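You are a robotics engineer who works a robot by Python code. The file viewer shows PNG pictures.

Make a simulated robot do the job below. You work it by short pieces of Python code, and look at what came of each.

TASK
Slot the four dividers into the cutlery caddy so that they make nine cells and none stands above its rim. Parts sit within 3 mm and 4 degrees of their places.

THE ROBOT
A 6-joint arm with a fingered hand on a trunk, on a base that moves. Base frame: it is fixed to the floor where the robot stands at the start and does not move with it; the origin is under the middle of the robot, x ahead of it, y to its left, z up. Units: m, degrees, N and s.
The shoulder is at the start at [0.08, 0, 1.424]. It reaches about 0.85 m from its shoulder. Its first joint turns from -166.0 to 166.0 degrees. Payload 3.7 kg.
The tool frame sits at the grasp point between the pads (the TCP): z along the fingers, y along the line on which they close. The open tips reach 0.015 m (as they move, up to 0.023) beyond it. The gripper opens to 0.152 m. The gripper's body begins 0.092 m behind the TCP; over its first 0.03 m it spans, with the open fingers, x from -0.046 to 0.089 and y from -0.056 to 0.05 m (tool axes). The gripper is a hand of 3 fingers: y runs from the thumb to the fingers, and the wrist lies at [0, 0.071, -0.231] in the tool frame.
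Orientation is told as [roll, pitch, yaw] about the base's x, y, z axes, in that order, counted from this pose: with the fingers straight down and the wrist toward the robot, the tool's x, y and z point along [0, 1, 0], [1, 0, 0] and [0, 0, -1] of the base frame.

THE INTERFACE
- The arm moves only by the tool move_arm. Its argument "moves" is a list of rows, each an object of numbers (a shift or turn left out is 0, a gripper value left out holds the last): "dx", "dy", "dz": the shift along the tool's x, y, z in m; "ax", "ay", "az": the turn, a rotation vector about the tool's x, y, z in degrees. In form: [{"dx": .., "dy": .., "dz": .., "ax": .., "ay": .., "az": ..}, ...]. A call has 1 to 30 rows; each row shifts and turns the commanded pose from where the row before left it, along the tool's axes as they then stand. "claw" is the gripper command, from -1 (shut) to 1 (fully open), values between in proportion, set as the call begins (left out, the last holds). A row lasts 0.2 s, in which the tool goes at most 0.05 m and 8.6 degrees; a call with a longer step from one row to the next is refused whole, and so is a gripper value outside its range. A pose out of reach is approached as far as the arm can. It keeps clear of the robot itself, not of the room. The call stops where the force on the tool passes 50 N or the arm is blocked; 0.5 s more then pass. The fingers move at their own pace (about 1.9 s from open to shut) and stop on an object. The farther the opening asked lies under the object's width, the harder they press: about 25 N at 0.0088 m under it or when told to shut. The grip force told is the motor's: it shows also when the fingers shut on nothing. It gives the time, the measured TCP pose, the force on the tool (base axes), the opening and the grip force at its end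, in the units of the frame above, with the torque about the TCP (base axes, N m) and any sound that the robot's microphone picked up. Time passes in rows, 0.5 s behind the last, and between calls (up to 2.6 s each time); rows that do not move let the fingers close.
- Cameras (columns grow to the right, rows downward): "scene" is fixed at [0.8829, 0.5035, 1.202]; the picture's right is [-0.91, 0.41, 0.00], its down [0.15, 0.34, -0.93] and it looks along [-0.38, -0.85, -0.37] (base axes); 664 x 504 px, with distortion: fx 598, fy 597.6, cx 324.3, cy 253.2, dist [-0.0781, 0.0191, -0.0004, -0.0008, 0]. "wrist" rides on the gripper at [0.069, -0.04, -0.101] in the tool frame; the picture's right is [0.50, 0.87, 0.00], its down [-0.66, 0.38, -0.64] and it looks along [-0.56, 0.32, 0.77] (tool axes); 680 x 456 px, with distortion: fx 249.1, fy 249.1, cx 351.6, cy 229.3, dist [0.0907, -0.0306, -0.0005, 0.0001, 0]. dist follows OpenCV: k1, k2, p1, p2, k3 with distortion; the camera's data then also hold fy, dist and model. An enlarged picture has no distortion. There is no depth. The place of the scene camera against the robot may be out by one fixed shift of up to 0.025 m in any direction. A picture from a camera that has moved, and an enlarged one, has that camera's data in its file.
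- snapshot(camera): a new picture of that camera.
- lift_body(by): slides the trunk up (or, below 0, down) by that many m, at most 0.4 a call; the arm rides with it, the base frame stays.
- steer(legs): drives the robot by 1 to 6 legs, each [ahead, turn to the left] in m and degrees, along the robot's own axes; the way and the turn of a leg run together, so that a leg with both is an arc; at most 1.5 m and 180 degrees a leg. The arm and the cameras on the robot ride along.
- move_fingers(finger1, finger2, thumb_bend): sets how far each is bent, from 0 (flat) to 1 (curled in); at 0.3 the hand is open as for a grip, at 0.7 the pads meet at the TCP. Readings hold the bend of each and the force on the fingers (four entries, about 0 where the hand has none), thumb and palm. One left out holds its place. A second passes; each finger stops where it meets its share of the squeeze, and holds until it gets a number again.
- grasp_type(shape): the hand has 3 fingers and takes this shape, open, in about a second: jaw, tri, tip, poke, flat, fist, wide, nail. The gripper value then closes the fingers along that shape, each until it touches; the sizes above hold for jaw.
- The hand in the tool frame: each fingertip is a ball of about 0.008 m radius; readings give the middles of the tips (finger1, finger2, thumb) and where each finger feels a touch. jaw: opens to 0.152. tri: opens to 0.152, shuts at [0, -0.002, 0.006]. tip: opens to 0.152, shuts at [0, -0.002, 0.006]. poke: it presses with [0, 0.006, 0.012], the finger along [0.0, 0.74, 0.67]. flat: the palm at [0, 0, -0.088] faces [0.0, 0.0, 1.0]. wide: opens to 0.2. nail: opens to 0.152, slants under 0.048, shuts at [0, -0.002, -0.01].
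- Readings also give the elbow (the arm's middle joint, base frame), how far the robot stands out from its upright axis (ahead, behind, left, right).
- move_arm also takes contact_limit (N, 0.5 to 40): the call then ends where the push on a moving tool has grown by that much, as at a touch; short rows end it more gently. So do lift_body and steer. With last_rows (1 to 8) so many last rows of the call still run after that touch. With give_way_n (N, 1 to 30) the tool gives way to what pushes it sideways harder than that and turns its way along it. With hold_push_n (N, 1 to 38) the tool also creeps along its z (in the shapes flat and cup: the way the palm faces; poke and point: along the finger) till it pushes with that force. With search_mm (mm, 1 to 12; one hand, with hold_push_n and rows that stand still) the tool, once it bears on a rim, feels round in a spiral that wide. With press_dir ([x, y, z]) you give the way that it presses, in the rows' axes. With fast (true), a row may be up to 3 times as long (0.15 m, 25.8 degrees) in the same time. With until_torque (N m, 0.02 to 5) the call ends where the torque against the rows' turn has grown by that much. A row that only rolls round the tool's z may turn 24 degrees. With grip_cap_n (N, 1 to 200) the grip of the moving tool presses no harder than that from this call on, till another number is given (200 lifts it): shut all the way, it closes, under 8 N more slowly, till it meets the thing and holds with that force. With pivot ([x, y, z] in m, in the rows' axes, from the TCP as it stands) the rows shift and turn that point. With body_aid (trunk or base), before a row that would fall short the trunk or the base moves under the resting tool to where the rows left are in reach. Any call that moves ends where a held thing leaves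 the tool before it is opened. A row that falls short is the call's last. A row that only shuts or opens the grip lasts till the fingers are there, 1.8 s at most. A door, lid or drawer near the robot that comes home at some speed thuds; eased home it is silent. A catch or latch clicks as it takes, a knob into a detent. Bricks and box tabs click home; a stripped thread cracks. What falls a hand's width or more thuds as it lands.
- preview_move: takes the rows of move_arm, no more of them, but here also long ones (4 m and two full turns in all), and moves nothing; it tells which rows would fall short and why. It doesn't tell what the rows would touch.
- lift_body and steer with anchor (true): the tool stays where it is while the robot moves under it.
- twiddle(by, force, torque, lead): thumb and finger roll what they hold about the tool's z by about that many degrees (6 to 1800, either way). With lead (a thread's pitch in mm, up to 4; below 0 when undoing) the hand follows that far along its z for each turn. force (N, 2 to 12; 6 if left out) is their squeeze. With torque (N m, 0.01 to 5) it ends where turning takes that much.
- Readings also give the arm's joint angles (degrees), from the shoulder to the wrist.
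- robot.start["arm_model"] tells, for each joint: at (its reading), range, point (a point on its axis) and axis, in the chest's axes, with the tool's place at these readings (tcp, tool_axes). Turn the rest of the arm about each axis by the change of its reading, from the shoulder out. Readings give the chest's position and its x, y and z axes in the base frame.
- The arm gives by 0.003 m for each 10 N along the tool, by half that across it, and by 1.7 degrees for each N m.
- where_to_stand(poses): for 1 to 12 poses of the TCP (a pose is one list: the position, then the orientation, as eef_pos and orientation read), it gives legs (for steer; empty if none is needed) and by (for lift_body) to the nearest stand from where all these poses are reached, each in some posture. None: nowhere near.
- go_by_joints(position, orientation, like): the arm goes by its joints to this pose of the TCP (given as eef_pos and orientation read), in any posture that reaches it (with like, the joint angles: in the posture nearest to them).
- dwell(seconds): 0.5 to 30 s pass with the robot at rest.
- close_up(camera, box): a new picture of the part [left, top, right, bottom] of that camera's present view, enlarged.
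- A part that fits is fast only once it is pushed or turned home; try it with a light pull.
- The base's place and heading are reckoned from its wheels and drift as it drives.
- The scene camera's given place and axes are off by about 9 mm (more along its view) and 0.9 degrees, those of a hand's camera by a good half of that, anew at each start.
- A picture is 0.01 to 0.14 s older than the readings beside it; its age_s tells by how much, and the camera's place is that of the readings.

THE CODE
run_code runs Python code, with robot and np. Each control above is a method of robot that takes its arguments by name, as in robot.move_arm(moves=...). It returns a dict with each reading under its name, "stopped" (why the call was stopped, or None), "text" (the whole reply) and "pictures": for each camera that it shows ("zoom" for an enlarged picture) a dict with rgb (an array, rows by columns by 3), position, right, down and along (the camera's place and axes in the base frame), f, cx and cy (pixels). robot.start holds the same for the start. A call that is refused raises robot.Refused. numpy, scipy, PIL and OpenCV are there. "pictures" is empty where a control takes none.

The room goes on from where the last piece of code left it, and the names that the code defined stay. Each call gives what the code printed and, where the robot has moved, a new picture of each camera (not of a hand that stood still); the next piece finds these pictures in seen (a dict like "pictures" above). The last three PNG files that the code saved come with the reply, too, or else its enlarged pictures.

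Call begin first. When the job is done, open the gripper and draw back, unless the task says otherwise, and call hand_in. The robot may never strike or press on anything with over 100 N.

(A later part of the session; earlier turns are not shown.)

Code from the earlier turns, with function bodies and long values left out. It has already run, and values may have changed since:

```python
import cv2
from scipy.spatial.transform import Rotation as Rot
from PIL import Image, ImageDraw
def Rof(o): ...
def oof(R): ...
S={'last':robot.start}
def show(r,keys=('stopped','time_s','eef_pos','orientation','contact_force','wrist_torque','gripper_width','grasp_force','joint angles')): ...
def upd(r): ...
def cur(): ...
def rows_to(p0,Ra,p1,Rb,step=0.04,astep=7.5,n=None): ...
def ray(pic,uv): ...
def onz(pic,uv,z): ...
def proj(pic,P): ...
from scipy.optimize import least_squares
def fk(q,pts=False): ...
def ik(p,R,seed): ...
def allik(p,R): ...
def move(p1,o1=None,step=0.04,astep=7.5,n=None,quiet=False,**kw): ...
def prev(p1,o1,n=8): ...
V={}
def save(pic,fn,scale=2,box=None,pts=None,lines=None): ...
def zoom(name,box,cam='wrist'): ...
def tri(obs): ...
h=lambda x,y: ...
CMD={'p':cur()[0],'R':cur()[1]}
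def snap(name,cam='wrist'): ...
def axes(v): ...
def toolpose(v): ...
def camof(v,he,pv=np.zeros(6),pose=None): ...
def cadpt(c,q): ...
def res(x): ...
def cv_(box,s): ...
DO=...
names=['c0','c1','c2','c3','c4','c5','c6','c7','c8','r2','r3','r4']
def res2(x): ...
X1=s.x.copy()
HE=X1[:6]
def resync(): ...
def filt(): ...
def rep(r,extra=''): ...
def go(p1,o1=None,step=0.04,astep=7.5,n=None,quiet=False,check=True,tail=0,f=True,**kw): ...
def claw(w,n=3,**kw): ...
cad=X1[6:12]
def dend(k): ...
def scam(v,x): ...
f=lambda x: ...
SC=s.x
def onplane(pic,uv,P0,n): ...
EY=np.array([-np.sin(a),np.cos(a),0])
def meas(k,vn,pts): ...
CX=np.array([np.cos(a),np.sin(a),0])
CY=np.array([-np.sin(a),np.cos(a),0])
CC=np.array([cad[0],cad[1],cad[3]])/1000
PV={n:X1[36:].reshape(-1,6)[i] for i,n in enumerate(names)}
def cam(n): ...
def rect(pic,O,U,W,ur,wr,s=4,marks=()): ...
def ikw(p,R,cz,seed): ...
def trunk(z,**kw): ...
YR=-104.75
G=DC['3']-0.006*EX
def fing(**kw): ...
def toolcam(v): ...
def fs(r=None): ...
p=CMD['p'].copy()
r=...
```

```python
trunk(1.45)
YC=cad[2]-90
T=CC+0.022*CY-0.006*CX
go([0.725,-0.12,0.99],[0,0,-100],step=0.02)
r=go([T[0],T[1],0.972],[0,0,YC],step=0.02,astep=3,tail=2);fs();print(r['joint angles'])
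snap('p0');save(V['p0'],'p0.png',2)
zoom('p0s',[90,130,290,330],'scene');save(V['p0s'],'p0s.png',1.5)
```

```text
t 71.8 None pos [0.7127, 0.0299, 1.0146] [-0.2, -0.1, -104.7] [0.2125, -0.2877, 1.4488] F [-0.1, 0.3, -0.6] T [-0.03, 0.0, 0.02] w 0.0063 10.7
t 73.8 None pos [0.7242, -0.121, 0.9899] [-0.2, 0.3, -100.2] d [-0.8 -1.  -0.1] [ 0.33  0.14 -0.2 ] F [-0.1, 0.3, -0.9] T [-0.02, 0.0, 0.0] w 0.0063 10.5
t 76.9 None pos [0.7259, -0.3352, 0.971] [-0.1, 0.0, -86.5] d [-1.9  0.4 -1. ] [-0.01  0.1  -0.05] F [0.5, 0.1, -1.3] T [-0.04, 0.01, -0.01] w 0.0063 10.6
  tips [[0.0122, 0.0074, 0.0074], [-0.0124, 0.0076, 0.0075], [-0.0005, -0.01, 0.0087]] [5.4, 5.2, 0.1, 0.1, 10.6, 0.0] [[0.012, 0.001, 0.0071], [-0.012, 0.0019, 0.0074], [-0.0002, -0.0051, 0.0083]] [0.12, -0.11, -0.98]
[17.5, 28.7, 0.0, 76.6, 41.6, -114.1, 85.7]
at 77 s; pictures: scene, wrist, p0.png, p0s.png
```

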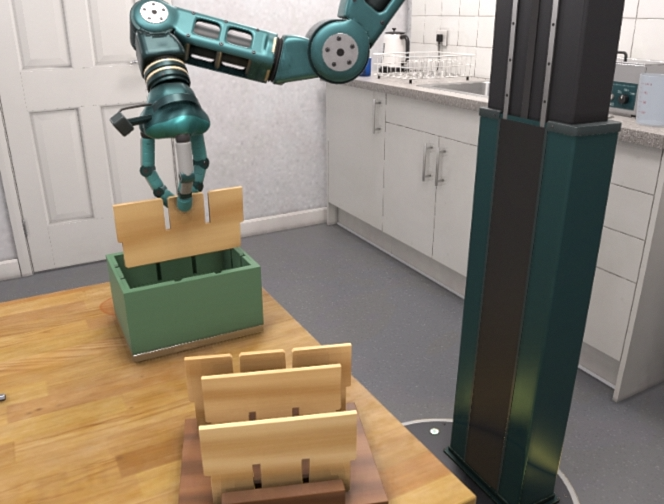

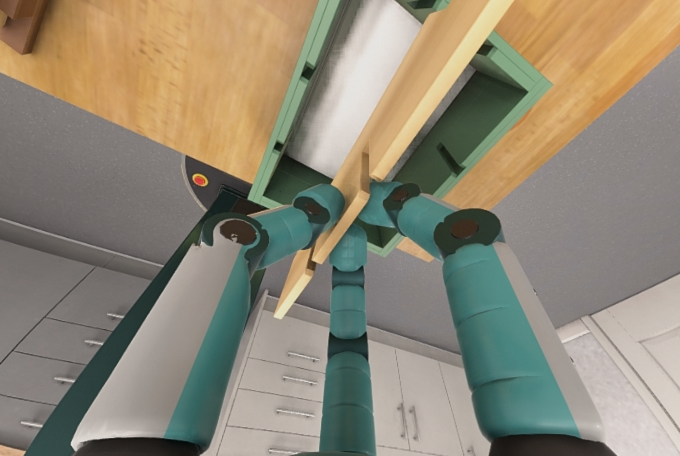

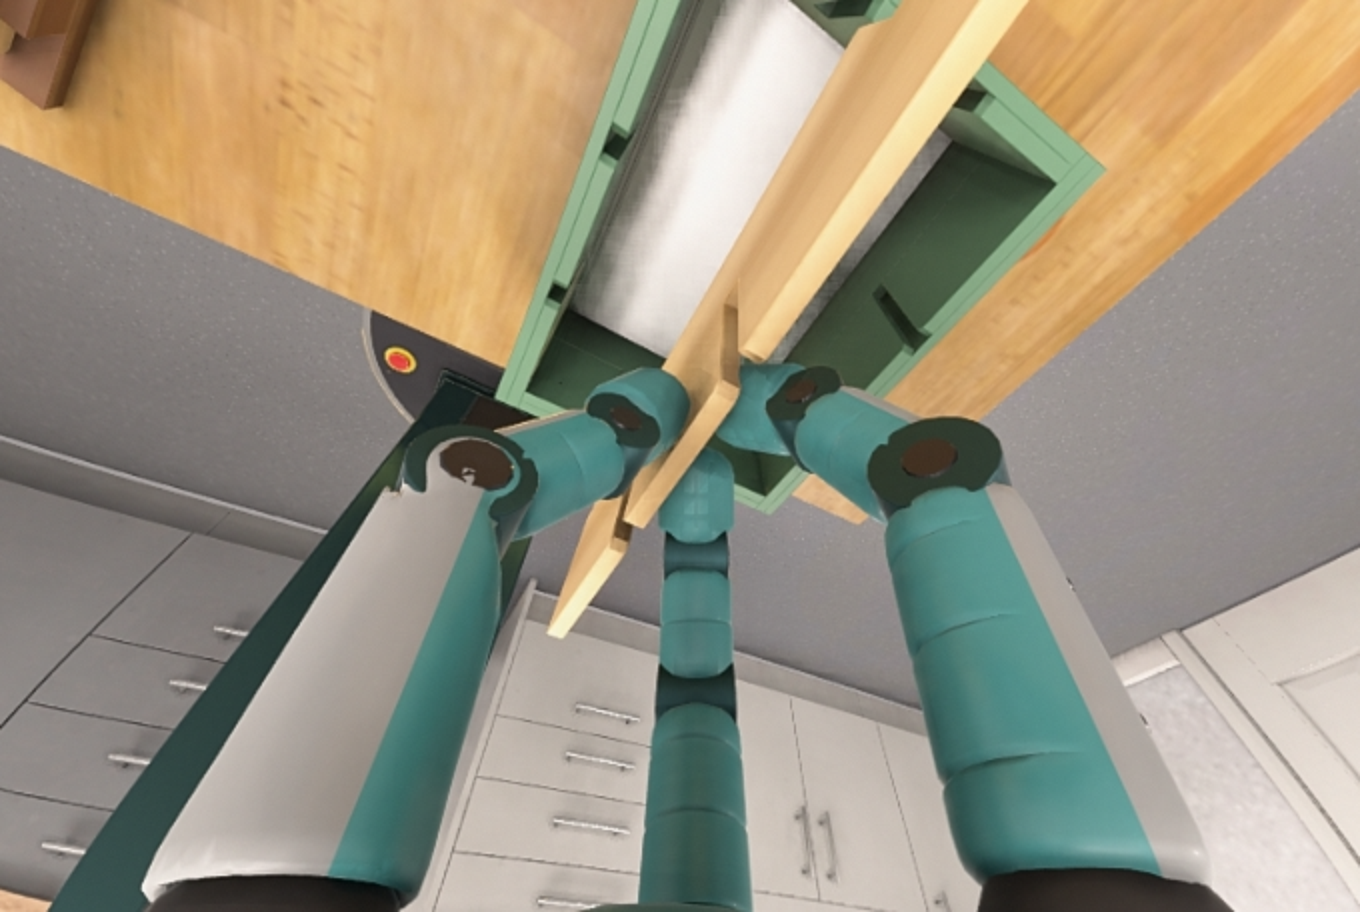

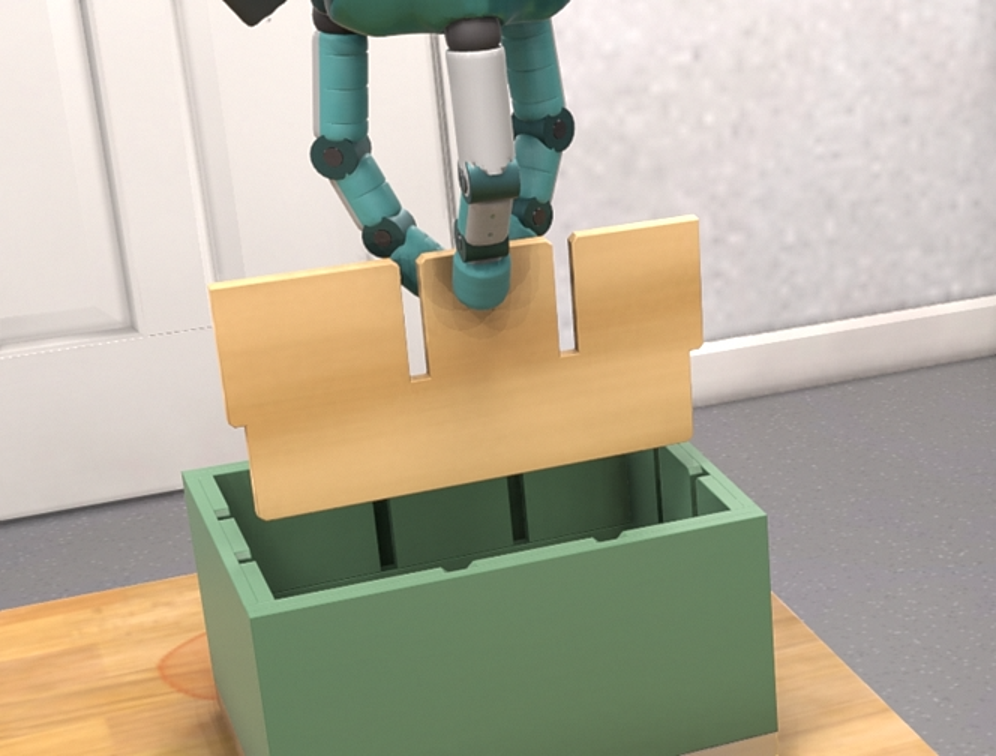

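```python
from matplotlib.path import Path as MPath
```

```text
Traceback (most recent call last):
  File "code29", line 2, in <module>
    from matplotlib.path import Path as MPath
ModuleNotFoundError: No module named 'matplotlib'
at 77 s; pictures: none, as the robot has not moved
```

```python
def inpoly(poly,pts):
    x,y=pts[:,0],pts[:,1];ins=np.zeros(len(pts),bool)
    for (x1,y1),(x2,y2) in zip(poly,np.roll(poly,-1,0)):
        if y1==y2: continue
        ins^=((y1>y)!=(y2>y))&(x<(x2-x1)*(y-y1)/(y2-y1)+x1)
    return ins
def prep(v):
    if 'sm' not in v:
        im=np.asarray(v['rgb']).astype(np.float32)
        v['sm']=cv2.GaussianBlur(im,(0,0),0.7)
        hsv=cv2.cvtColor(cv2.GaussianBlur(im,(0,0),0.8)/255,cv2.COLOR_RGB2HSV)
        H,Sa,Va=hsv[...,0],hsv[...,1],hsv[...,2]
        v['green']=(H>85)&(H<150)&(Sa>0.12);v['teal']=(H>=158)&(H<200)&(Sa>0.2);v['wood']=(H>20)&(H<65)&(Sa>0.1)
    return v
def samp(img,uv):
    return cv2.remap(img.astype(np.float32),uv[...,0].astype(np.float32),uv[...,1].astype(np.float32),cv2.INTER_LINEAR)
def search(v,uv,nrm,rad,cls,gmin=6):
    # nrm points out of the owning face; returns offsets, ok
    prep(v);ts=np.arange(-rad-1,rad+1.01,0.25)
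    pts=uv[:,None,:]+ts[None,:,None]*nrm[:,None,:]
    tg=np.stack([-nrm[:,1],nrm[:,0]],1)[:,None,:]
    pr=(samp(v['sm'],pts)+samp(v['sm'],pts+tg*1.2)+samp(v['sm'],pts-tg*1.2))/3
    gr=np.linalg.norm(pr[:,4:]-pr[:,:-4],axis=2);t2=ts[2:-2]
    pk=np.zeros_like(gr,bool);pk[:,1:-1]=(gr[:,1:-1]>=gr[:,:-2])&(gr[:,1:-1]>gr[:,2:])
    sc=np.where(pk,np.sqrt(gr)*np.exp(-0.5*(t2/rad)**2),0)
    i=np.clip(sc.argmax(1),1,gr.shape[1]-2);ar=np.arange(len(uv))
    a,b,c=gr[ar,i-1],gr[ar,i],gr[ar,i+1]
    off=t2[i]+0.25*np.clip(0.5*(a-c)/np.minimum(a-2*b+c,-1e-6),-1,1)
    e=uv+off[:,None]*nrm;Hh,Ww=v['sm'].shape[:2]
    ok=(sc.max(1)>0)&(b>gmin)&(e[:,0]>3)&(e[:,0]<Ww-4)&(e[:,1]>3)&(e[:,1]<Hh-4)
    ok&=samp(v[cls],(e-nrm*2.0)[None])[0]>0.5
    if cls=='green': ok&=samp(v['teal'],(e+nrm*2.5)[None])[0]<0.5
    return e,ok
def segpts(a,b,sp=3,m=1.5):
    a=np.array(a,float);b=np.array(b,float);L=np.linalg.norm(b-a)
    if L<2*m+.5: return np.zeros((0,3))
    t=np.linspace(m,L-m,max(1,int((L-2*m)/sp)+1))/L;return a+t[:,None]*(b-a)
def cad_edges(dm,vert=False):
    # dm: half L, half W, inner half L, inner half W ; local mm, rim z=0. returns (a,b,inward dir of owning face)
    A,B,a,b=dm[:4];E=[]
    for s in (1,-1):
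        E+=[((s*A,-B,0),(s*A,B,0),(-s,0,0)),((-A,s*B,0),(A,s*B,0),(0,-s,0))]
        for y0,y1 in ((-1,-31/70.5),(-17/70.5,17/70.5),(31/70.5,1)): E.append(((s*a,y0*70.5,0),(s*a,y1*70.5,0),(s,0,0)))
        for x0,x1 in ((-90,-45),(-31,15),(29,90)): E.append(((x0,s*b,0),(x1,s*b,0),(0,s,0)))
    return E
def esamples(E,sp=3,m=1.5):
    P=[];T=[];I=[]
    for a,b,i in E:
        p=segpts(a,b,sp,m);t=np.array(b,float)-a;t/=np.linalg.norm(t)
        P.append(p);T.append(np.tile(t,(len(p),1)));I.append(np.tile(i,(len(p),1)))
    return np.vstack(P),np.vstack(T),np.vstack(I).astype(float)
def find(v,c,Pw,Tw,Iw,rad,cls,vis=None):
    uv=proj(c,Pw);t=proj(c,Pw+Tw*1e-4)-uv;t/=np.linalg.norm(t,axis=1)[:,None];n=np.stack([-t[:,1],t[:,0]],1)
    n*=-np.sign(((proj(c,Pw+Iw*1e-4)-uv)*n).sum(1))[:,None]
    rel=Pw-c['position'];front=(rel@c['along'])/np.linalg.norm(rel,axis=1)>0.5
    uv=np.clip(np.nan_to_num(uv),-50,2000)
    e,ok=search(v,uv,np.nan_to_num(n),rad,cls);ok&=front
    if vis is not None: ok&=vis
    return e,n,ok
def Rz(a): return Rot.from_euler('z',a,degrees=True).as_matrix()
cn=['c0','c1','c2','c3','c4','c5','c6','c7']
x=np.r_[HE,cad[:4],101.7,81.2,90.5,70.5,X1[12:36],np.ravel([PV[n] for n in names])]
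P0,T0_,I0=esamples(cad_edges([101.7,81.2,90.5,70.5]),5)
def cadP(dm):
    P=P0.copy()
    for j,(ax,val) in enumerate(((0,101.7),(1,81.2),(0,90.5),(1,70.5))):
        m=(np.abs(np.abs(P0[:,ax])-val)<1e-6)&(np.abs(I0[:,ax])>0);P[m,ax]=np.sign(P0[m,ax])*dm[j]
    return P
for rad in (2.5,1.5):
    F={}
    for n in cn:
        c=camof(V[n],x[:6],x[38:].reshape(-1,6)[names.index(n)])
        F[n]=find(V[n],c,cadpt(x[6:10],cadP(x[10:14])),T0_@Rz(x[8]).T,I0@Rz(x[8]).T,rad,'green')
    def res3(x):
        he=x[:6];pv=x[38:].reshape(-1,6);o=[];Pw=cadpt(x[6:10],cadP(x[10:14]))
        cams={n:camof(V[n],he,pv[i]) for i,n in enumerate(names)}
        for n in cn:
            e,nr,ok=F[n];d=((proj(cams[n],Pw[ok])-e[ok])*nr[ok]).sum(1);o.append(d/np.sqrt(1+(d/0.4)**2)**.5/0.5)
        for P,(k,ob) in zip(x[14:38].reshape(-1,3),DO.items()):
            for n,uv in ob:o.append((proj(cams[n],P/1000)[0]-uv)/(0.6 if n=='r4' else .35))
        zt=x[14:38].reshape(-1,3)[:,2]
        return np.r_[np.concatenate(o),he[:3]/4,he[3:]/0.5,(pv/[.6,.6,.6,.15,.15,.15]).ravel(),(zt-zt.mean())/0.3,(zt.mean()-861)/0.8]
    s=least_squares(res3,x,max_nfev=15);x=s.x
    print(x[:14].round(2),s.cost,[int(F[n][2].sum()) for n in cn])
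print(np.sqrt(np.diag(np.linalg.inv(s.jac.T@s.jac)))[:14].round(2))
X2=x.copy();print(x[14:38].reshape(-1,2,3).mean(1).round(1))
```

```text
[  -0.94    1.46    1.19   -0.14    0.86   -0.24  734.91 -357.72    3.5   861.98  101.42   81.29   90.54   70.49] 167.0172468708374 [135, 241, 219, 250, 194, 224, 209, 202]
[  -0.95    1.39    1.15   -0.15    0.86   -0.25  734.93 -357.71    3.5   861.99  101.43   81.32   90.55   70.5 ] 129.7232534827019 [134, 241, 218, 247, 195, 225, 210, 199]
[0.77 0.76 0.82 0.06 0.06 0.17 0.48 0.42 0.17 1.01 0.45 0.37 0.41 0.32]
[[728.7  70.8 861. ]
 [718.2  30.3 861.1]
 [707.3 -10.3 861. ]
 [696.6 -50.8 861. ]]
at 77 s; pictures: none, as the robot has not moved
```

```python
HE=X2[:6];CAD=X2[6:10].copy();DM=X2[10:14].copy()
CC=np.array([CAD[0],CAD[1],CAD[3]])/1000;RCAD=Rz(CAD[2]);CX,CY=RCAD[:,0],RCAD[:,1]
DC={k:X2[14:38].reshape(-1,2,3).mean(1)['4321'.index(k)]/1000 for k in '1234'}
TH=6.0
def outline(kind):
    h=3.85;c=2.4
    if kind=='L':
        A,a=94.4,88.4;pts=[(-A,0)]
        for s in (-38,21.9): pts+=[(s-h-c,0),(s-h,-c),(s-h,-48.5),(s+h,-48.5),(s+h,-c),(s+h+c,0)]
        pts+=[(A,0),(A,-54),(A-2,-56),(a,-56),(a,-95),(a-2,-97),(-a+2,-97),(-a,-95),(-a,-56),(-A+2,-56),(-A,-54)]
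    else:
        A,a=74.5,68.5;pts=[(-A,0),(A,0),(A,-54),(A-2,-56),(a,-56),(a,-95),(a-2,-97)]
        for s in (23.9,-23.9): pts+=[(s+h+c,-97),(s+h,-97+c),(s+h,-47.5),(s-h,-47.5),(s-h,-97+c),(s-h-c,-97)]
        pts+=[(-a+2,-97),(-a,-95),(-a,-56),(-A+2,-56),(-A,-54)]
    return np.array(pts,float)   # clockwise, (u,w)
def plate_T(pp):  # pp: x,y,z mm (top centre, caddy frame), rx (lean), ry (in-plane), rz (yaw) deg -> world
    R=RCAD@Rz(pp[5])@Rot.from_euler('yx',[pp[4],pp[3]],degrees=True).as_matrix()
    return CC+RCAD@np.array(pp[:3])/1000,R
def pp_of(p,R):
    e=Rot.from_matrix(RCAD.T@R).as_euler('yxz',degrees=True)
    return np.r_[RCAD.T@(p-CC)*1000,e[1],e[0],e[2]]
def occl(kind,pp,campos,Pw,eps=0.4):
    p,R=plate_T(pp);c=R.T@(campos-p)*1000;Q=(Pw-p)@R*1000;ol=outline(kind);o=np.zeros(len(Pw),bool)
    d=Q-c;L=np.linalg.norm(d,axis=1)
    for yy in np.linspace(-TH/2,TH/2,5):
        t=(yy-c[1])/np.where(np.abs(d[:,1])<1e-9,1e-9,d[:,1]);X=c+d*t[:,None]
        o|=(t>0)&(t<1-eps*4/L)&inpoly(ol,X[:,[0,2]])
    return o
def occl_cad(campos,Pw):
    c=RCAD.T@(campos-CC)*1000;Q=(Pw-CC)@RCAD*1000;d=Q-c;t=-c[2]/d[:,2];X=c+d*t[:,None]
    return (Q[:,2]<0)&~((np.abs(X[:,0])<DM[2]-1)&(np.abs(X[:,1])<DM[3]-1))
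def plate_samples(kind,pp,campos):
    p,R=plate_T(pp);c=R.T@(campos-p)*1000;ol=outline(kind);sg=np.sign(c[1]);E=[];
    for a,b in zip(ol,np.roll(ol,-1,0)):
        t=(b-a)/np.linalg.norm(b-a);no=np.array([-t[1],0,t[0]])
        A=np.array([a[0],0,a[1]]);B=np.array([b[0],0,b[1]]);y=np.array([0,sg*TH/2,0])
        if np.linalg.norm(b-a)<3.9: continue
        if (c-A)@no>0: E.append((A-y,B-y,y/3))
        else: E.append((A+y,B+y,-no))
    for a,b,pr in zip(ol,np.roll(ol,-1,0),np.roll(ol,1,0)):
        t=(b-a)/np.linalg.norm(b-a);t0=(a-pr)/np.linalg.norm(a-pr);A=np.array([a[0],0,a[1]])
        f1=(c-A)@[-t[1],0,t[0]]>0;f0=(c-A)@[-t0[1],0,t0[0]]>0
        if f1!=f0 and t0[0]*t[1]-t0[1]*t[0]<0:
            i=np.array([t[0],0,t[1]]) if f1 else -np.array([t0[0],0,t0[1]])
            E.append((A-[0,2.6,0],A+[0,2.6,0],i))
    return esamples(E,1.5,1.0)
P0,T0_,I0=esamples(cad_edges(DM),2)
PCW=CC+P0@RCAD.T/1000;TCW=T0_@RCAD.T;ICW=I0@RCAD.T
PLACED=[]
def rob(d,k=0.5): return d/(1+(d/k)**2)**.35
def fit(wv,sv,kind,pp0,rads=(4,2,1.2),pv0=None,verbose=True,sig=(3,3,3,3,3,3),draw=True,placed=None):
    placed=PLACED if placed is None else placed
    x=np.r_[np.zeros(6) if pv0 is None else pv0,np.zeros(6),pp0];pp0=np.array(pp0,float)
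    def cams(x): return [camof(V[n],HE,x[:6]) for n in wv]+[scam(V[n],SC+x[6:12]) for n in sv]
    for rad in rads:
        Fs=[];cs=cams(x);pp=x[12:]
        for n,c in zip(wv+sv,cs):
            k=V[n]['f']/(249. if n in wv else 598.);rr=max(1.5,rad*k)
            oc=lambda Pw:np.any([occl(kk,q,c['position'],Pw) for kk,q in placed+[(kind,pp)]],0)
            f1=find(V[n],c,PCW,TCW,ICW,rr,'green',~oc(PCW))
            P,T,I=plate_samples(kind,pp,c['position']);p,R=plate_T(pp);Pw=p+P@R.T/1000
            f2=find(V[n],c,Pw,T@R.T,I@R.T,rr,'wood',~oc(Pw)&~occl_cad(c['position'],Pw))
            Fs.append((f1,f2,P,k**.5))
        def res(x,parts=False):
            o=[];p,R=plate_T(x[12:])
            for c,(f1,f2,P,k) in zip(cams(x),Fs):
                for (e,n,ok),Pw in ((f1,PCW),(f2,p+P@R.T/1000)):
                    d=((proj(c,Pw[ok])-e[ok])*n[ok]).sum(1);o.append(d if parts else rob(d/k,max(.4,rad/4))/0.8)
            if parts: return o
            return np.r_[np.concatenate(o),x[:6]/[1,1,1,.25,.25,.25],x[6:12]/[3,3,3,.3,.3,.3],(x[12:]-pp0)/sig]
        s=least_squares(res,x,max_nfev=25);x=s.x
    sd=np.sqrt(np.diag(np.linalg.inv(s.jac.T@s.jac)))
    if verbose:
        print('pv',x[:6].round(2),'sc',x[6:12].round(2));print('plate',x[12:].round(2),'sd',sd[12:].round(2))
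        print([(len(d),round(float(np.median(np.abs(d))),2) if len(d) else 0) for d in res(x,True)])
    if draw:
        ims=[]
        for n,c,(f1,f2,P,k) in zip(wv+sv,cams(x),Fs):
            im=np.asarray(V[n]['rgb']).astype(np.uint8).copy();p,R=plate_T(x[12:]);ol=outline(kind)
            for yy in (-TH/2,TH/2):
                Q=np.vstack([np.linspace([a[0],yy,a[1]],[b[0],yy,b[1]],8) for a,b in zip(ol,np.roll(ol,-1,0))])
                cv2.polylines(im,[np.round(np.clip(proj(c,p+Q@R.T/1000),-3000,3000)*16).astype(np.int32)],True,(0,0,255),1,cv2.LINE_AA,4)
            for (e,nn,ok) in (f1,f2):
                for u in e[ok]: im[int(round(u[1])),int(round(u[0]))]=(255,0,0)
            ims.append(cv2.copyMakeBorder(im,0,504-im.shape[0],0,680-im.shape[1],0))
        if len(ims)%2: ims.append(ims[0]*0)
        Image.fromarray(np.vstack([np.hstack(ims[i:i+2]) for i in range(0,len(ims),2)])).save('fit.png')
    return x
def ends(kind,pp):
    p,R=plate_T(pp);A,a=(94.4,88.4) if kind=='L' else (74.5,68.5)
    for nm,q in (('top',[(A,0,0),(-A,0,0)]),('ear',[(A,0,-56),(-A,0,-56)]),('bot',[(a,0,-97),(-a,0,-97)])):
        print(' ',nm,((p+np.array(q)@R.T/1000-CC)@RCAD*1000).round(1).tolist())
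def look(tag,sbox=(95,170,275,320)):
    snap(tag);zoom(tag+'a',[330,0,560,154]);zoom(tag+'b',[225,170,455,324]);zoom(tag+'s',sbox,'scene')
    return [tag,tag+'a',tag+'b'],[tag+'s']
wv,sv=look('p1')
p,R=cur()
pp0=pp_of(p+R@np.array([0.006,-0.002,-0.0045]),R@np.diag([1,-1,-1.]));print(pp0)
x=fit(wv,sv,'L',pp0,rads=(6,4,2,1.2));ends('L',x[12:])
```

```text
[ -1.62899741  25.02043332 113.49610266   0.           0.1         -0.00155466]
pv [ 1.27  1.15 -0.96 -0.01  0.12  0.02] sc [-1.44  4.61 -4.67 -0.48 -0.03  0.06]
plate [ -1.79  27.29 110.76  -4.34   0.53   0.16] sd [0.15 0.18 0.09 0.08 0.07 0.04]
[(357, 0.24), (326, 0.28), (109, 0.46), (140, 0.32), (126, 0.3), (149, 0.26), (406, 0.4), (469, 0.27)]
  top [[92.6, 27.5, 109.9], [-96.2, 27.1, 111.6]]
  ear [[92.1, 23.3, 54.1], [-96.7, 22.8, 55.8]]
  bot [[85.7, 20.1, 13.2], [-91.1, 19.8, 14.9]]
at 77 s; pictures: fit.png
```

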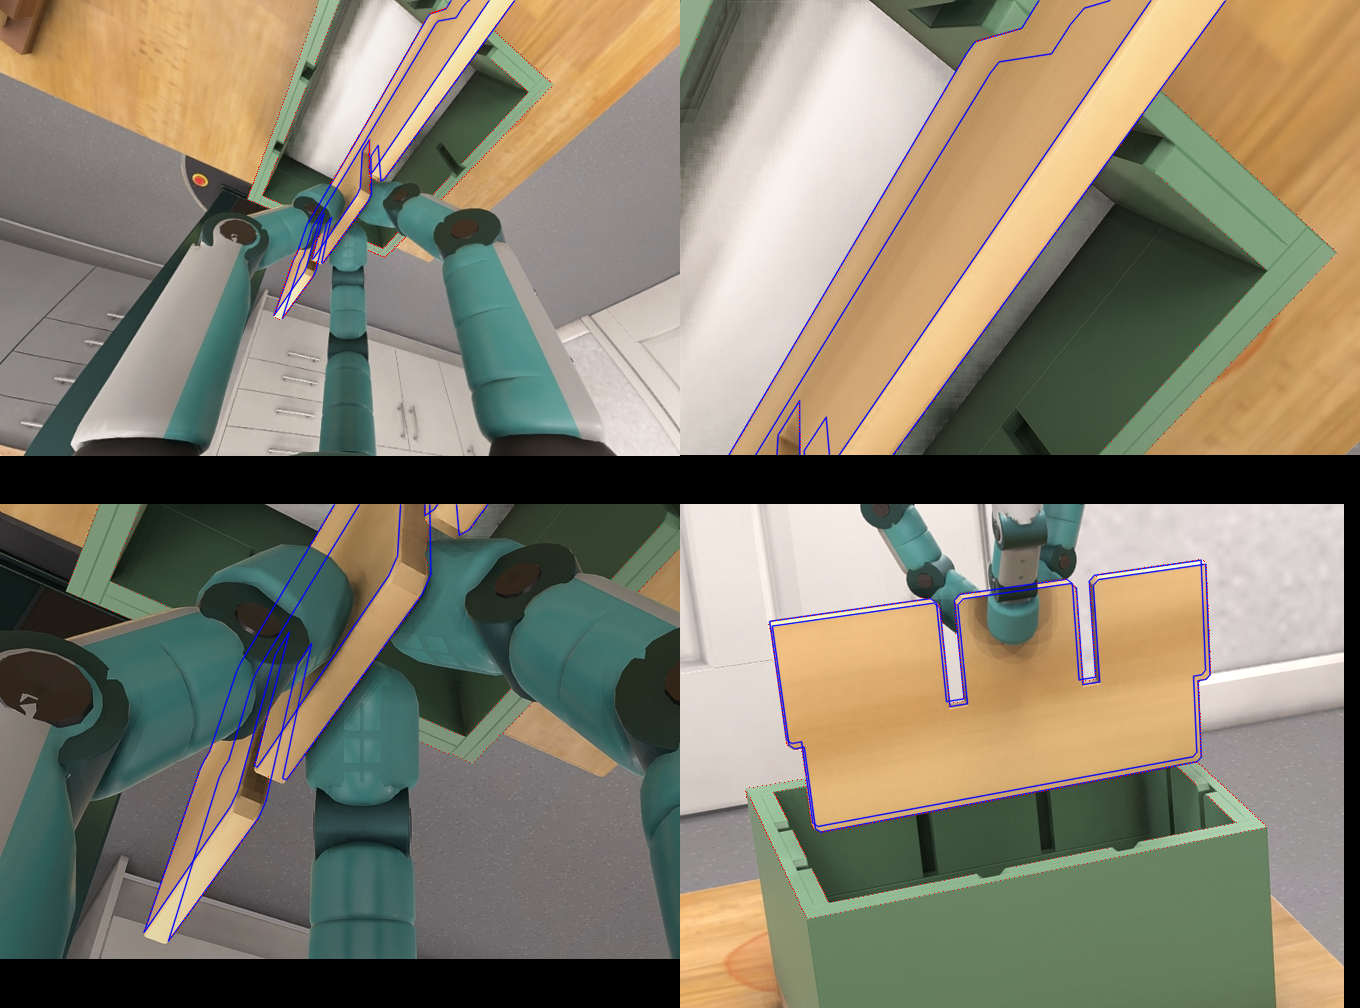

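```python
def aim(pp,tg):
    p,R=plate_T(pp);p2,R2=plate_T(tg);dR=R2@R.T
    return p2+dR@(CMD['p']-p),dR@CMD['R']
pp=x[12:].copy();tg=np.array([0,24,104,0,0,0.])
pn,Rn=aim(pp,tg);print(pn,oof(Rn))
print(robot.preview_move(moves=rows_to(CMD['p'],CMD['R'],pn,Rn,n=4))['text'])
r=upd(robot.lift_body(by=0.015,anchor=True));rep(r,r['chest position']);print(r['joint angles'])
print(robot.preview_move(moves=rows_to(CMD['p'],CMD['R'],pn,Rn,n=4)+rows_to(pn,Rn,pn-[0,0,0.11],Rn,n=8))['text'])
```

```text
[ 0.72938731 -0.33858198  0.96464642] [  0.50046961   4.34127537 -86.5846042 ]
every row is in reach
fingertips at the last pose, as now bent (base frame): [[0.742, -0.344, 0.956], [0.718, -0.345, 0.956], [0.729, -0.326, 0.956]]
t 77.8 None pos [0.729, -0.3353, 0.9703] [-0.2, 0.0, -86.5] [0.2139, -0.2868, 1.464] F [0.4, -0.9, -0.6] T [-0.02, -0.01, -0.02] w 0.0063 10.5
[17.5, 28.5, 0.0, 73.6, 40.7, -111.5, 83.4]
every row is in reach
fingertips at the last pose, as now bent (base frame): [[0.742, -0.344, 0.846], [0.718, -0.345, 0.846], [0.729, -0.326, 0.847]]
at 78 s; pictures: scene, wrist
```

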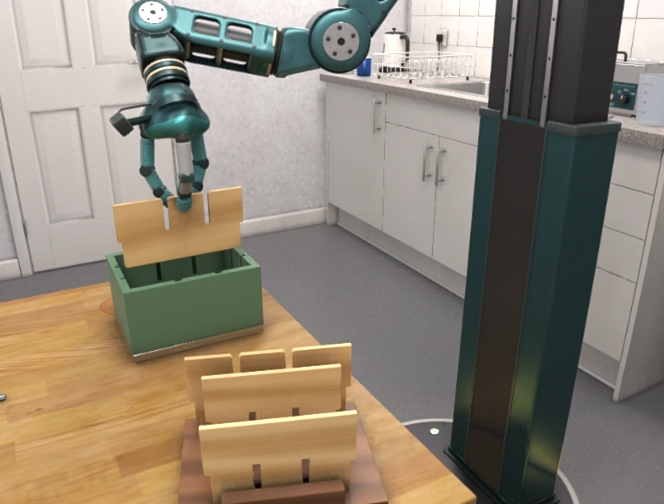

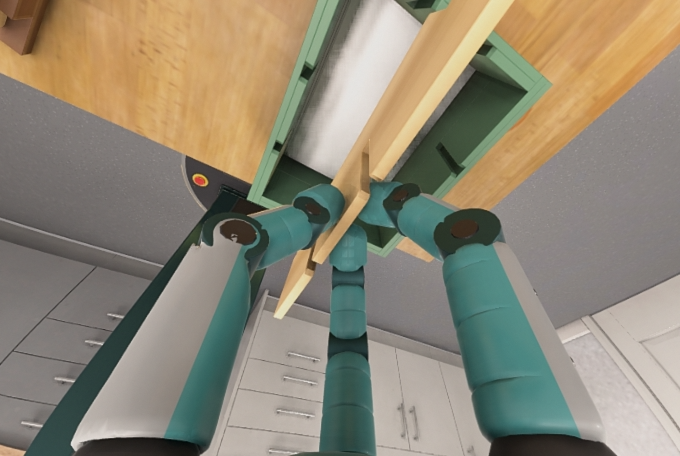

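```python
r=go(pn,Rn,n=5,tail=2,f=False);print(r['joint angles'])
wv,sv=look('p2')
x=fit(wv,sv,'L',tg);ends('L',x[12:])
```

```text
t 79.4 None pos [0.7307, -0.3391, 0.9633] [0.4, 4.3, -86.4] d [ 1.3 -0.5 -1.3] [-0.05  0.1   0.19] F [-0.1, 0.4, -1.8] T [0.01, 0.01, 0.01] w 0.0061 10.9
[19.9, 29.5, 0.0, 69.2, 44.1, -110.7, 80.3]
pv [-0.45  1.3  -0.19 -0.04  0.12 -0.04] sc [-2.22  3.27 -3.54 -0.4  -0.23  0.03]
plate [ -0.1   23.51 103.83  -0.39  -0.39   0.08] sd [0.12 0.18 0.1  0.09 0.07 0.03]
[(364, 0.21), (325, 0.27), (107, 0.48), (139, 0.25), (123, 0.27), (153, 0.49), (389, 0.32), (468, 0.28)]
  top [[94.3, 23.6, 104.5], [-94.5, 23.4, 103.2]]
  ear [[94.7, 23.3, 48.5], [-94.1, 23.0, 47.2]]
  bot [[89.0, 23.0, 7.4], [-87.8, 22.7, 6.2]]
at 79 s; pictures: scene, wrist, fit.png
```

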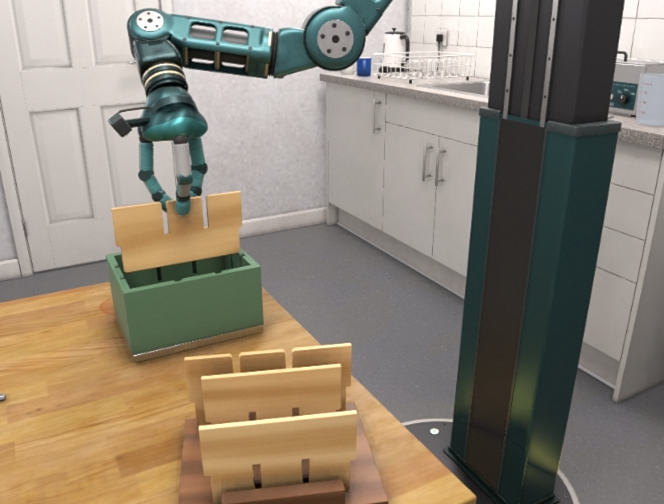

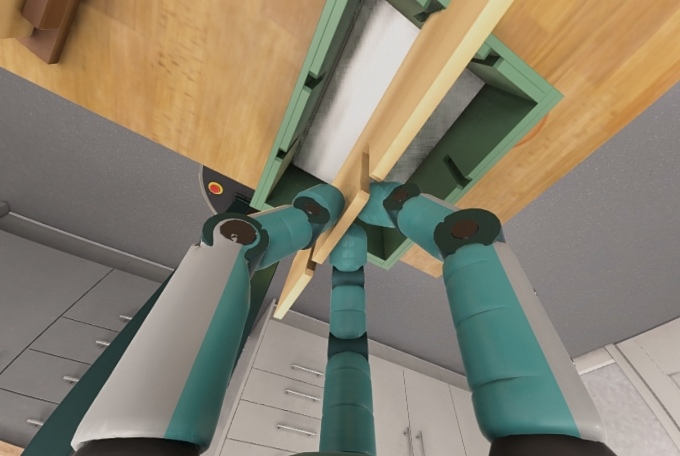

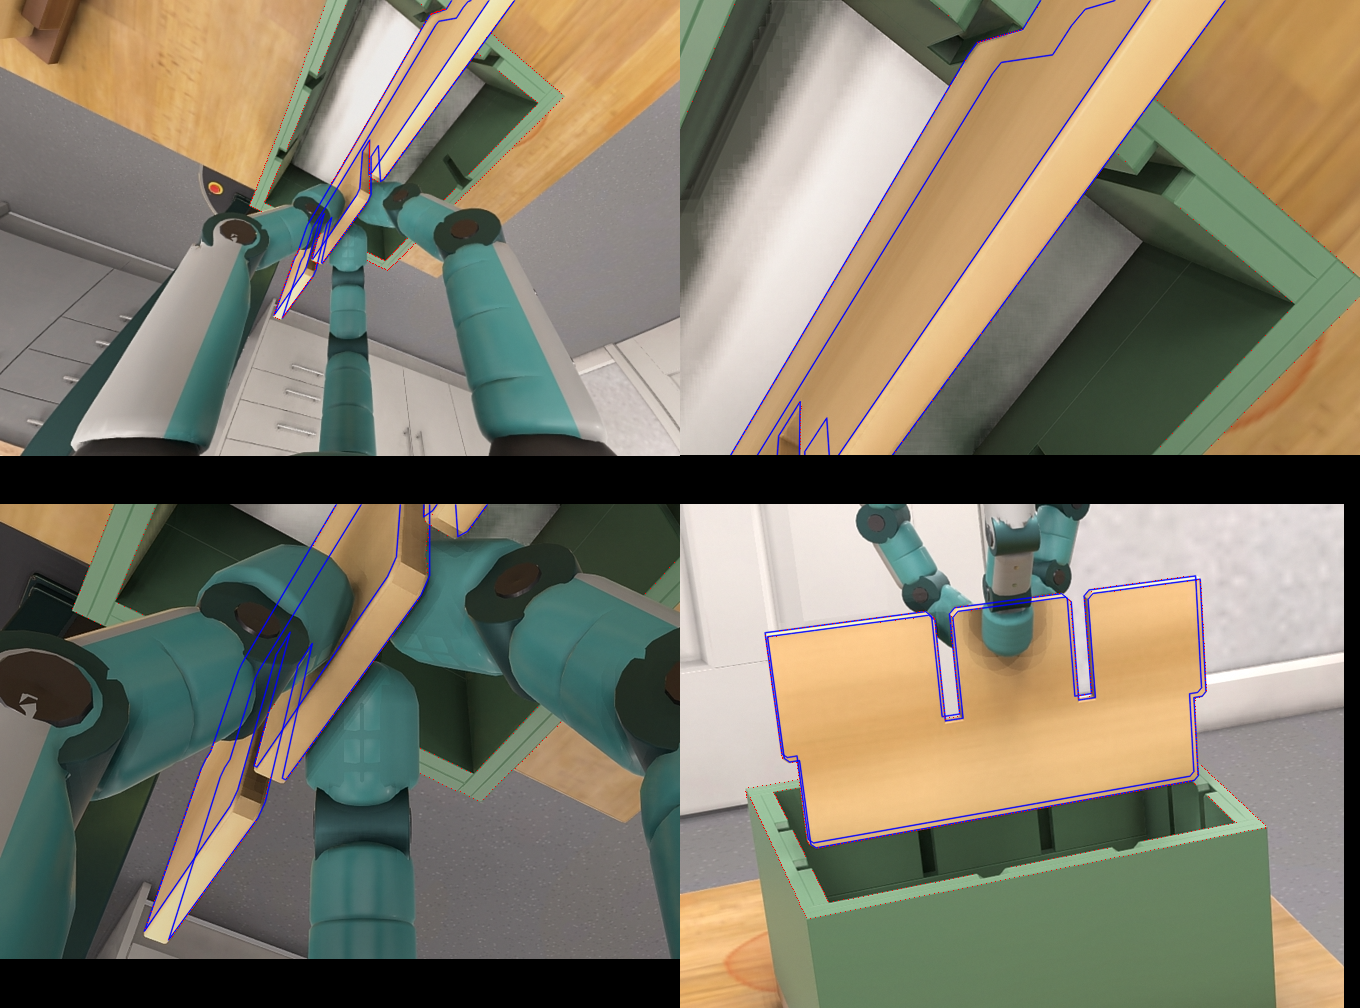

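```python
pp=x[12:].copy();pp[3:]*=0.5
tg=np.array([0,24,100,0,0,0.]);pn,Rn=aim(pp,tg)
go(pn,Rn,n=2,f=False)
r=go(pn-[0,0,0.040],step=0.004,contact_limit=3.0,f=False);fs()
wv,sv=look('p3')
x=fit(wv,sv,'L',[0,24,60,0,0,0]);ends('L',x[12:])
```

```text
t 80.0 None pos [0.7306, -0.3391, 0.9608] [0.0, 4.5, -86.6] d [ 1.1 -1.  -0. ] [-0.05  0.3   0.06] F [0.5, -0.2, -0.3] T [-0.01, -0.02, -0.02] w 0.0061 10.1
t 82.4 None pos [0.7307, -0.3375, 0.9213] [0.0, 4.5, -86.6] d [1.2 0.6 0.5] [-0.05  0.3   0.06] F [0.4, 0.5, -0.9] T [0.01, 0.02, 0.01] w 0.0061 10.8
  tips [[0.0122, 0.0074, 0.0074], [-0.0124, 0.0076, 0.0075], [-0.0005, -0.01, 0.0087]] [5.4, 5.2, 0.0, 0.0, 10.6, 0.0] [[0.0115, 0.001, 0.0067], [-0.0118, 0.0013, 0.0069], [0.0006, -0.0057, 0.0081]] None
pv [-0.24  0.97 -2.19 -0.89  0.08 -0.12] sc [-1.79  5.71 -0.78 -0.31 -0.24  0.01]
plate [ 0.87 25.94 59.09 -1.01  0.06  0.07] sd [0.11 0.17 0.11 0.12 0.07 0.04]
[(353, 0.23), (326, 0.23), (50, 0.51), (138, 0.36), (132, 0.35), (153, 0.54), (367, 0.2), (319, 0.36)]
  top [[95.3, 26.1, 59.0], [-93.5, 25.8, 59.2]]
  ear [[95.2, 25.1, 3.0], [-93.6, 24.8, 3.2]]
  bot [[89.2, 24.3, -38.0], [-87.6, 24.1, -37.8]]
at 82 s; pictures: scene, wrist, fit.png
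```

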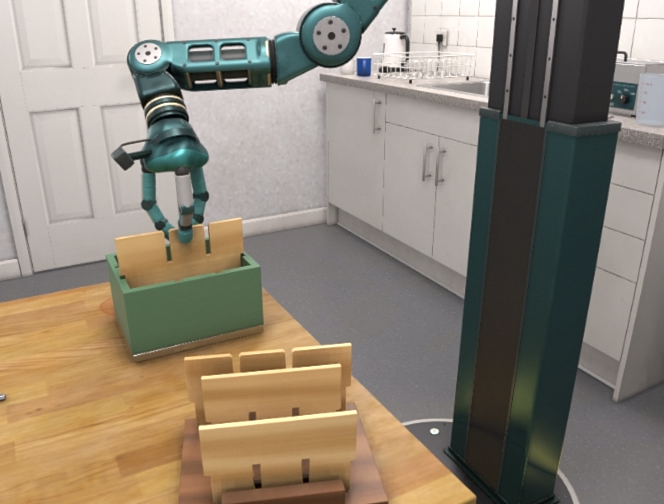

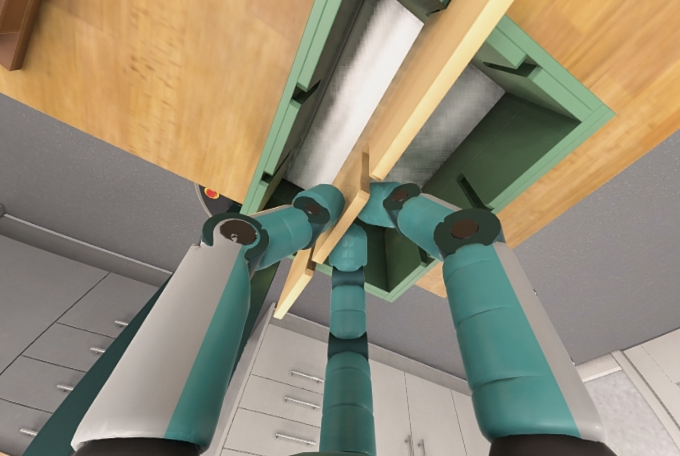

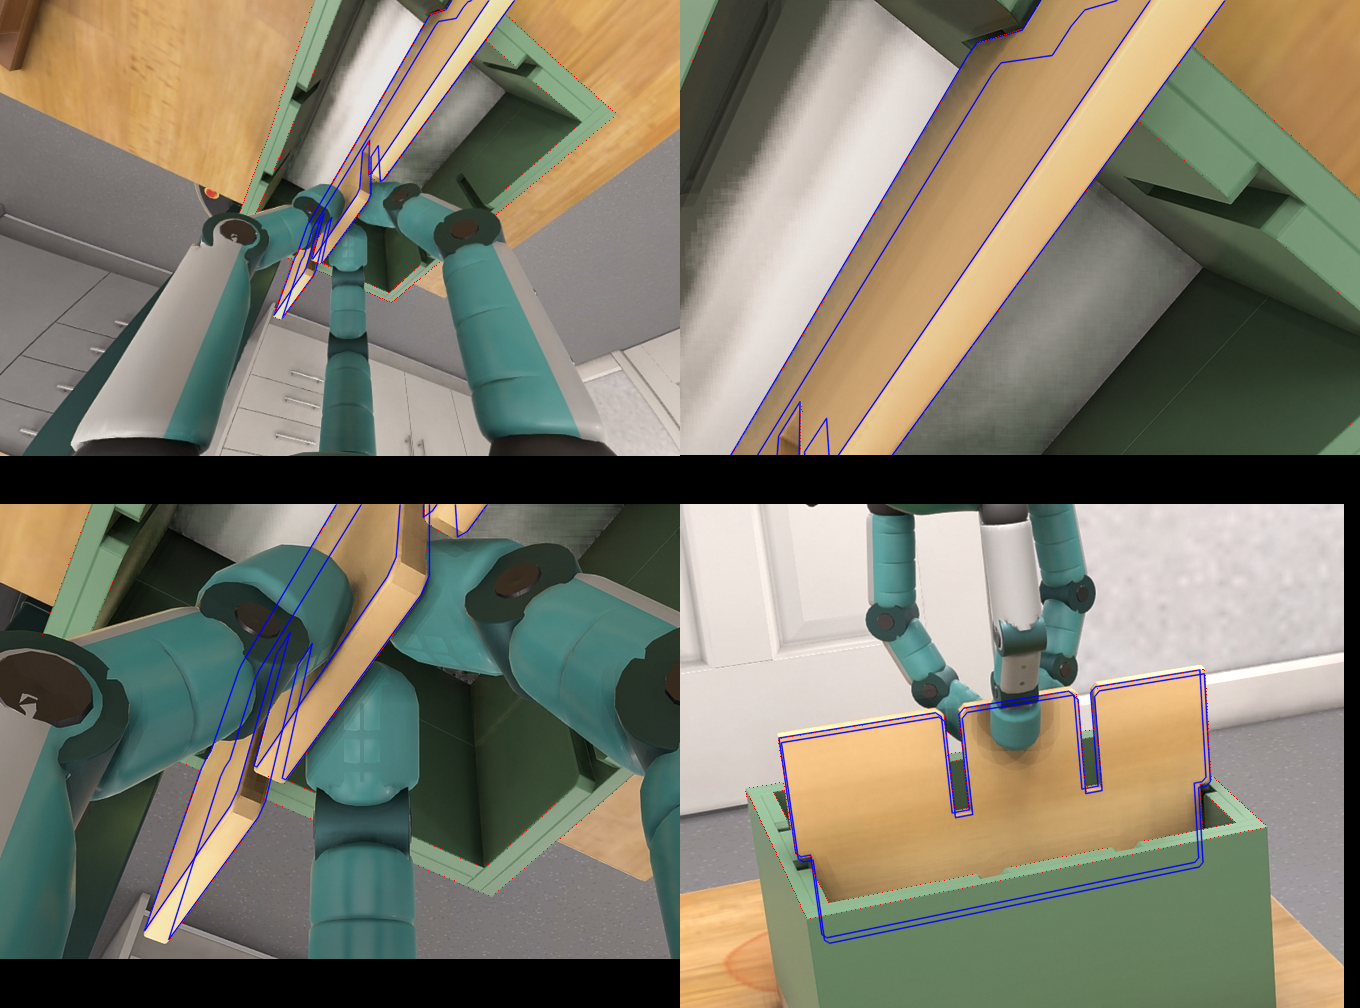

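```python
p=CMD['p']-0.0005*CY-0.0004*CX
go(p,n=1,f=False)
r=go(p-[0,0,0.02],step=0.002,contact_limit=4.0,f=False,tail=2);fs()
if not r['stopped']:
    r=go(p-[0,0,0.055],step=0.003,contact_limit=4.0,f=False,tail=2);fs()
zoom('s',(95,190,275,330),'scene');save(V['s'],'s.png',1.5)
```

```text
t 83.1 None pos [0.7307, -0.3372, 0.9209] [0.0, 4.5, -86.6] d [1.6 1.4 0.1] [-0.05  0.3   0.06] F [0.1, 0.1, 0.2] T [0.0, 0.01, 0.04] w 0.0061 10.4
t 85.1 stopped in row 8: the force on the tool changed by as much as was asked; the commanded pose now lies on the row's line, as far along as the tool got pos [0.7317, -0.3384, 0.9098] [0.0, 4.5, -86.6] d [2.6 0.2 9. ] [-0.05  0.3   0.06] F [1.5, 0.9, 0.3] T [0.02, -0.01, 0.0] w 0.006 11.0
  tips [[0.0111, 0.0076, 0.0072], [-0.0105, 0.0065, 0.0054], [-0.0005, -0.01, 0.0087]] [5.3, 5.6, 0.0, 0.0, 10.9, 0.0] [[0.0106, 0.0006, 0.0066], [-0.0113, -0.0001, 0.0065], [0.0002, -0.0049, 0.0083]] None
at 85 s; pictures: scene, wrist, s.png
```

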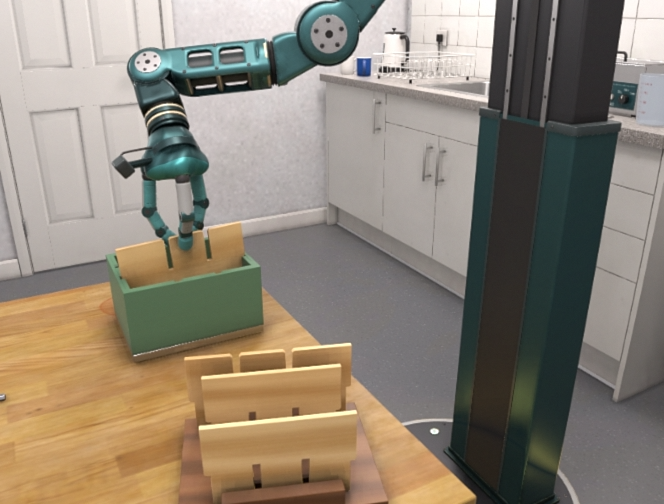

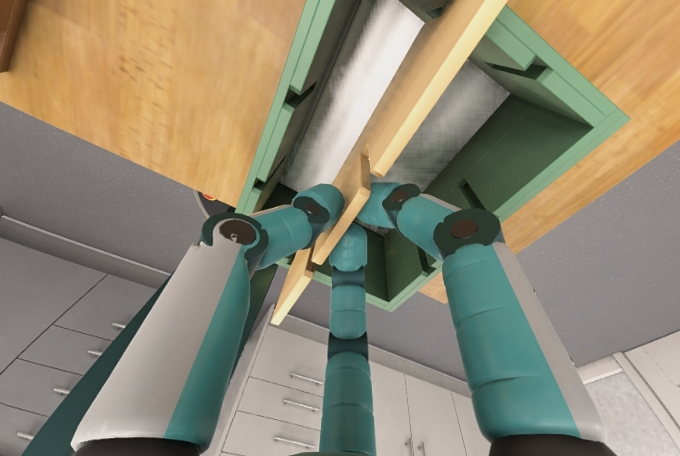

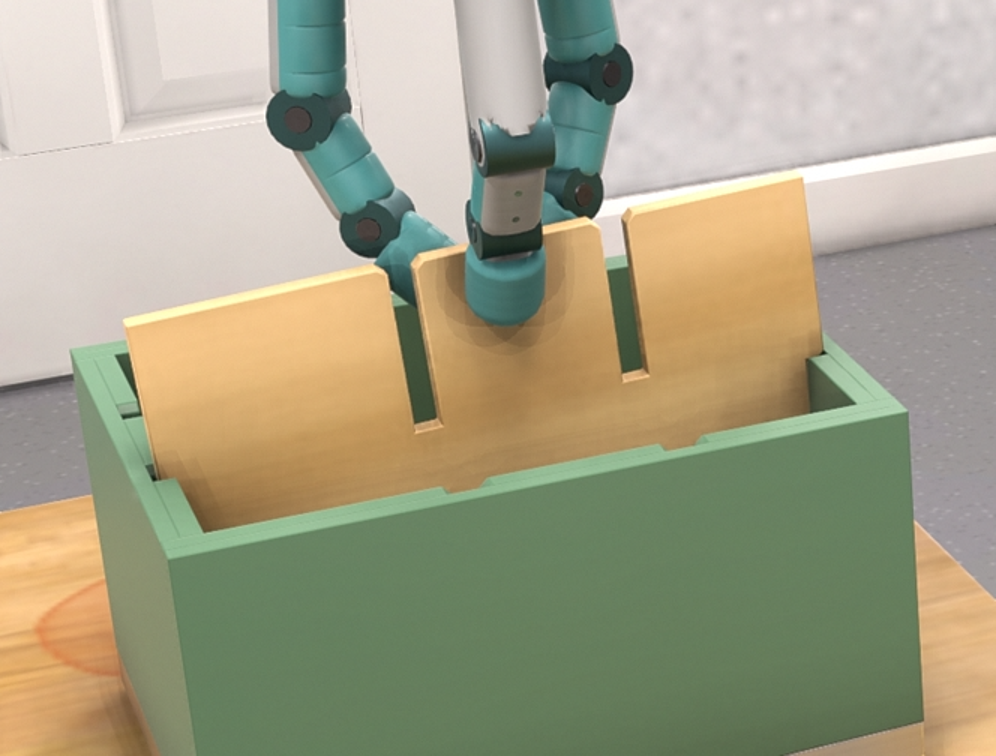

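```python
zoom('e1',(228,235,288,280),'scene');save(V['e1'],'e1.png',1)
wv,sv=look('p4',(95,190,275,330))
x=fit(wv,sv,'L',[1,25,49,-1,4,0],rads=(5,3,2,1.2));ends('L',x[12:])
save(V['p4b'],'p4b.png',1.5)
```

```text
pv [-0.12  0.85 -0.43 -0.07  0.07  0.06] sc [-1.88  5.68 -0.48 -0.28 -0.23  0.02]
plate [ 2.07 24.08 49.64 -0.38  3.37 -0.12] sd [0.1  0.12 0.11 0.08 0.07 0.04]
[(367, 0.23), (326, 0.26), (37, 0.92), (130, 0.22), (143, 0.25), (161, 0.26), (364, 0.32), (285, 0.36)]
  top [[96.3, 23.9, 44.1], [-92.2, 24.3, 55.2]]
  ear [[93.0, 23.5, -11.8], [-95.5, 24.0, -0.7]]
  bot [[84.6, 23.2, -52.4], [-91.9, 23.7, -42.0]]
at 85 s; pictures: e1.png, fit.png, p4b.png
```

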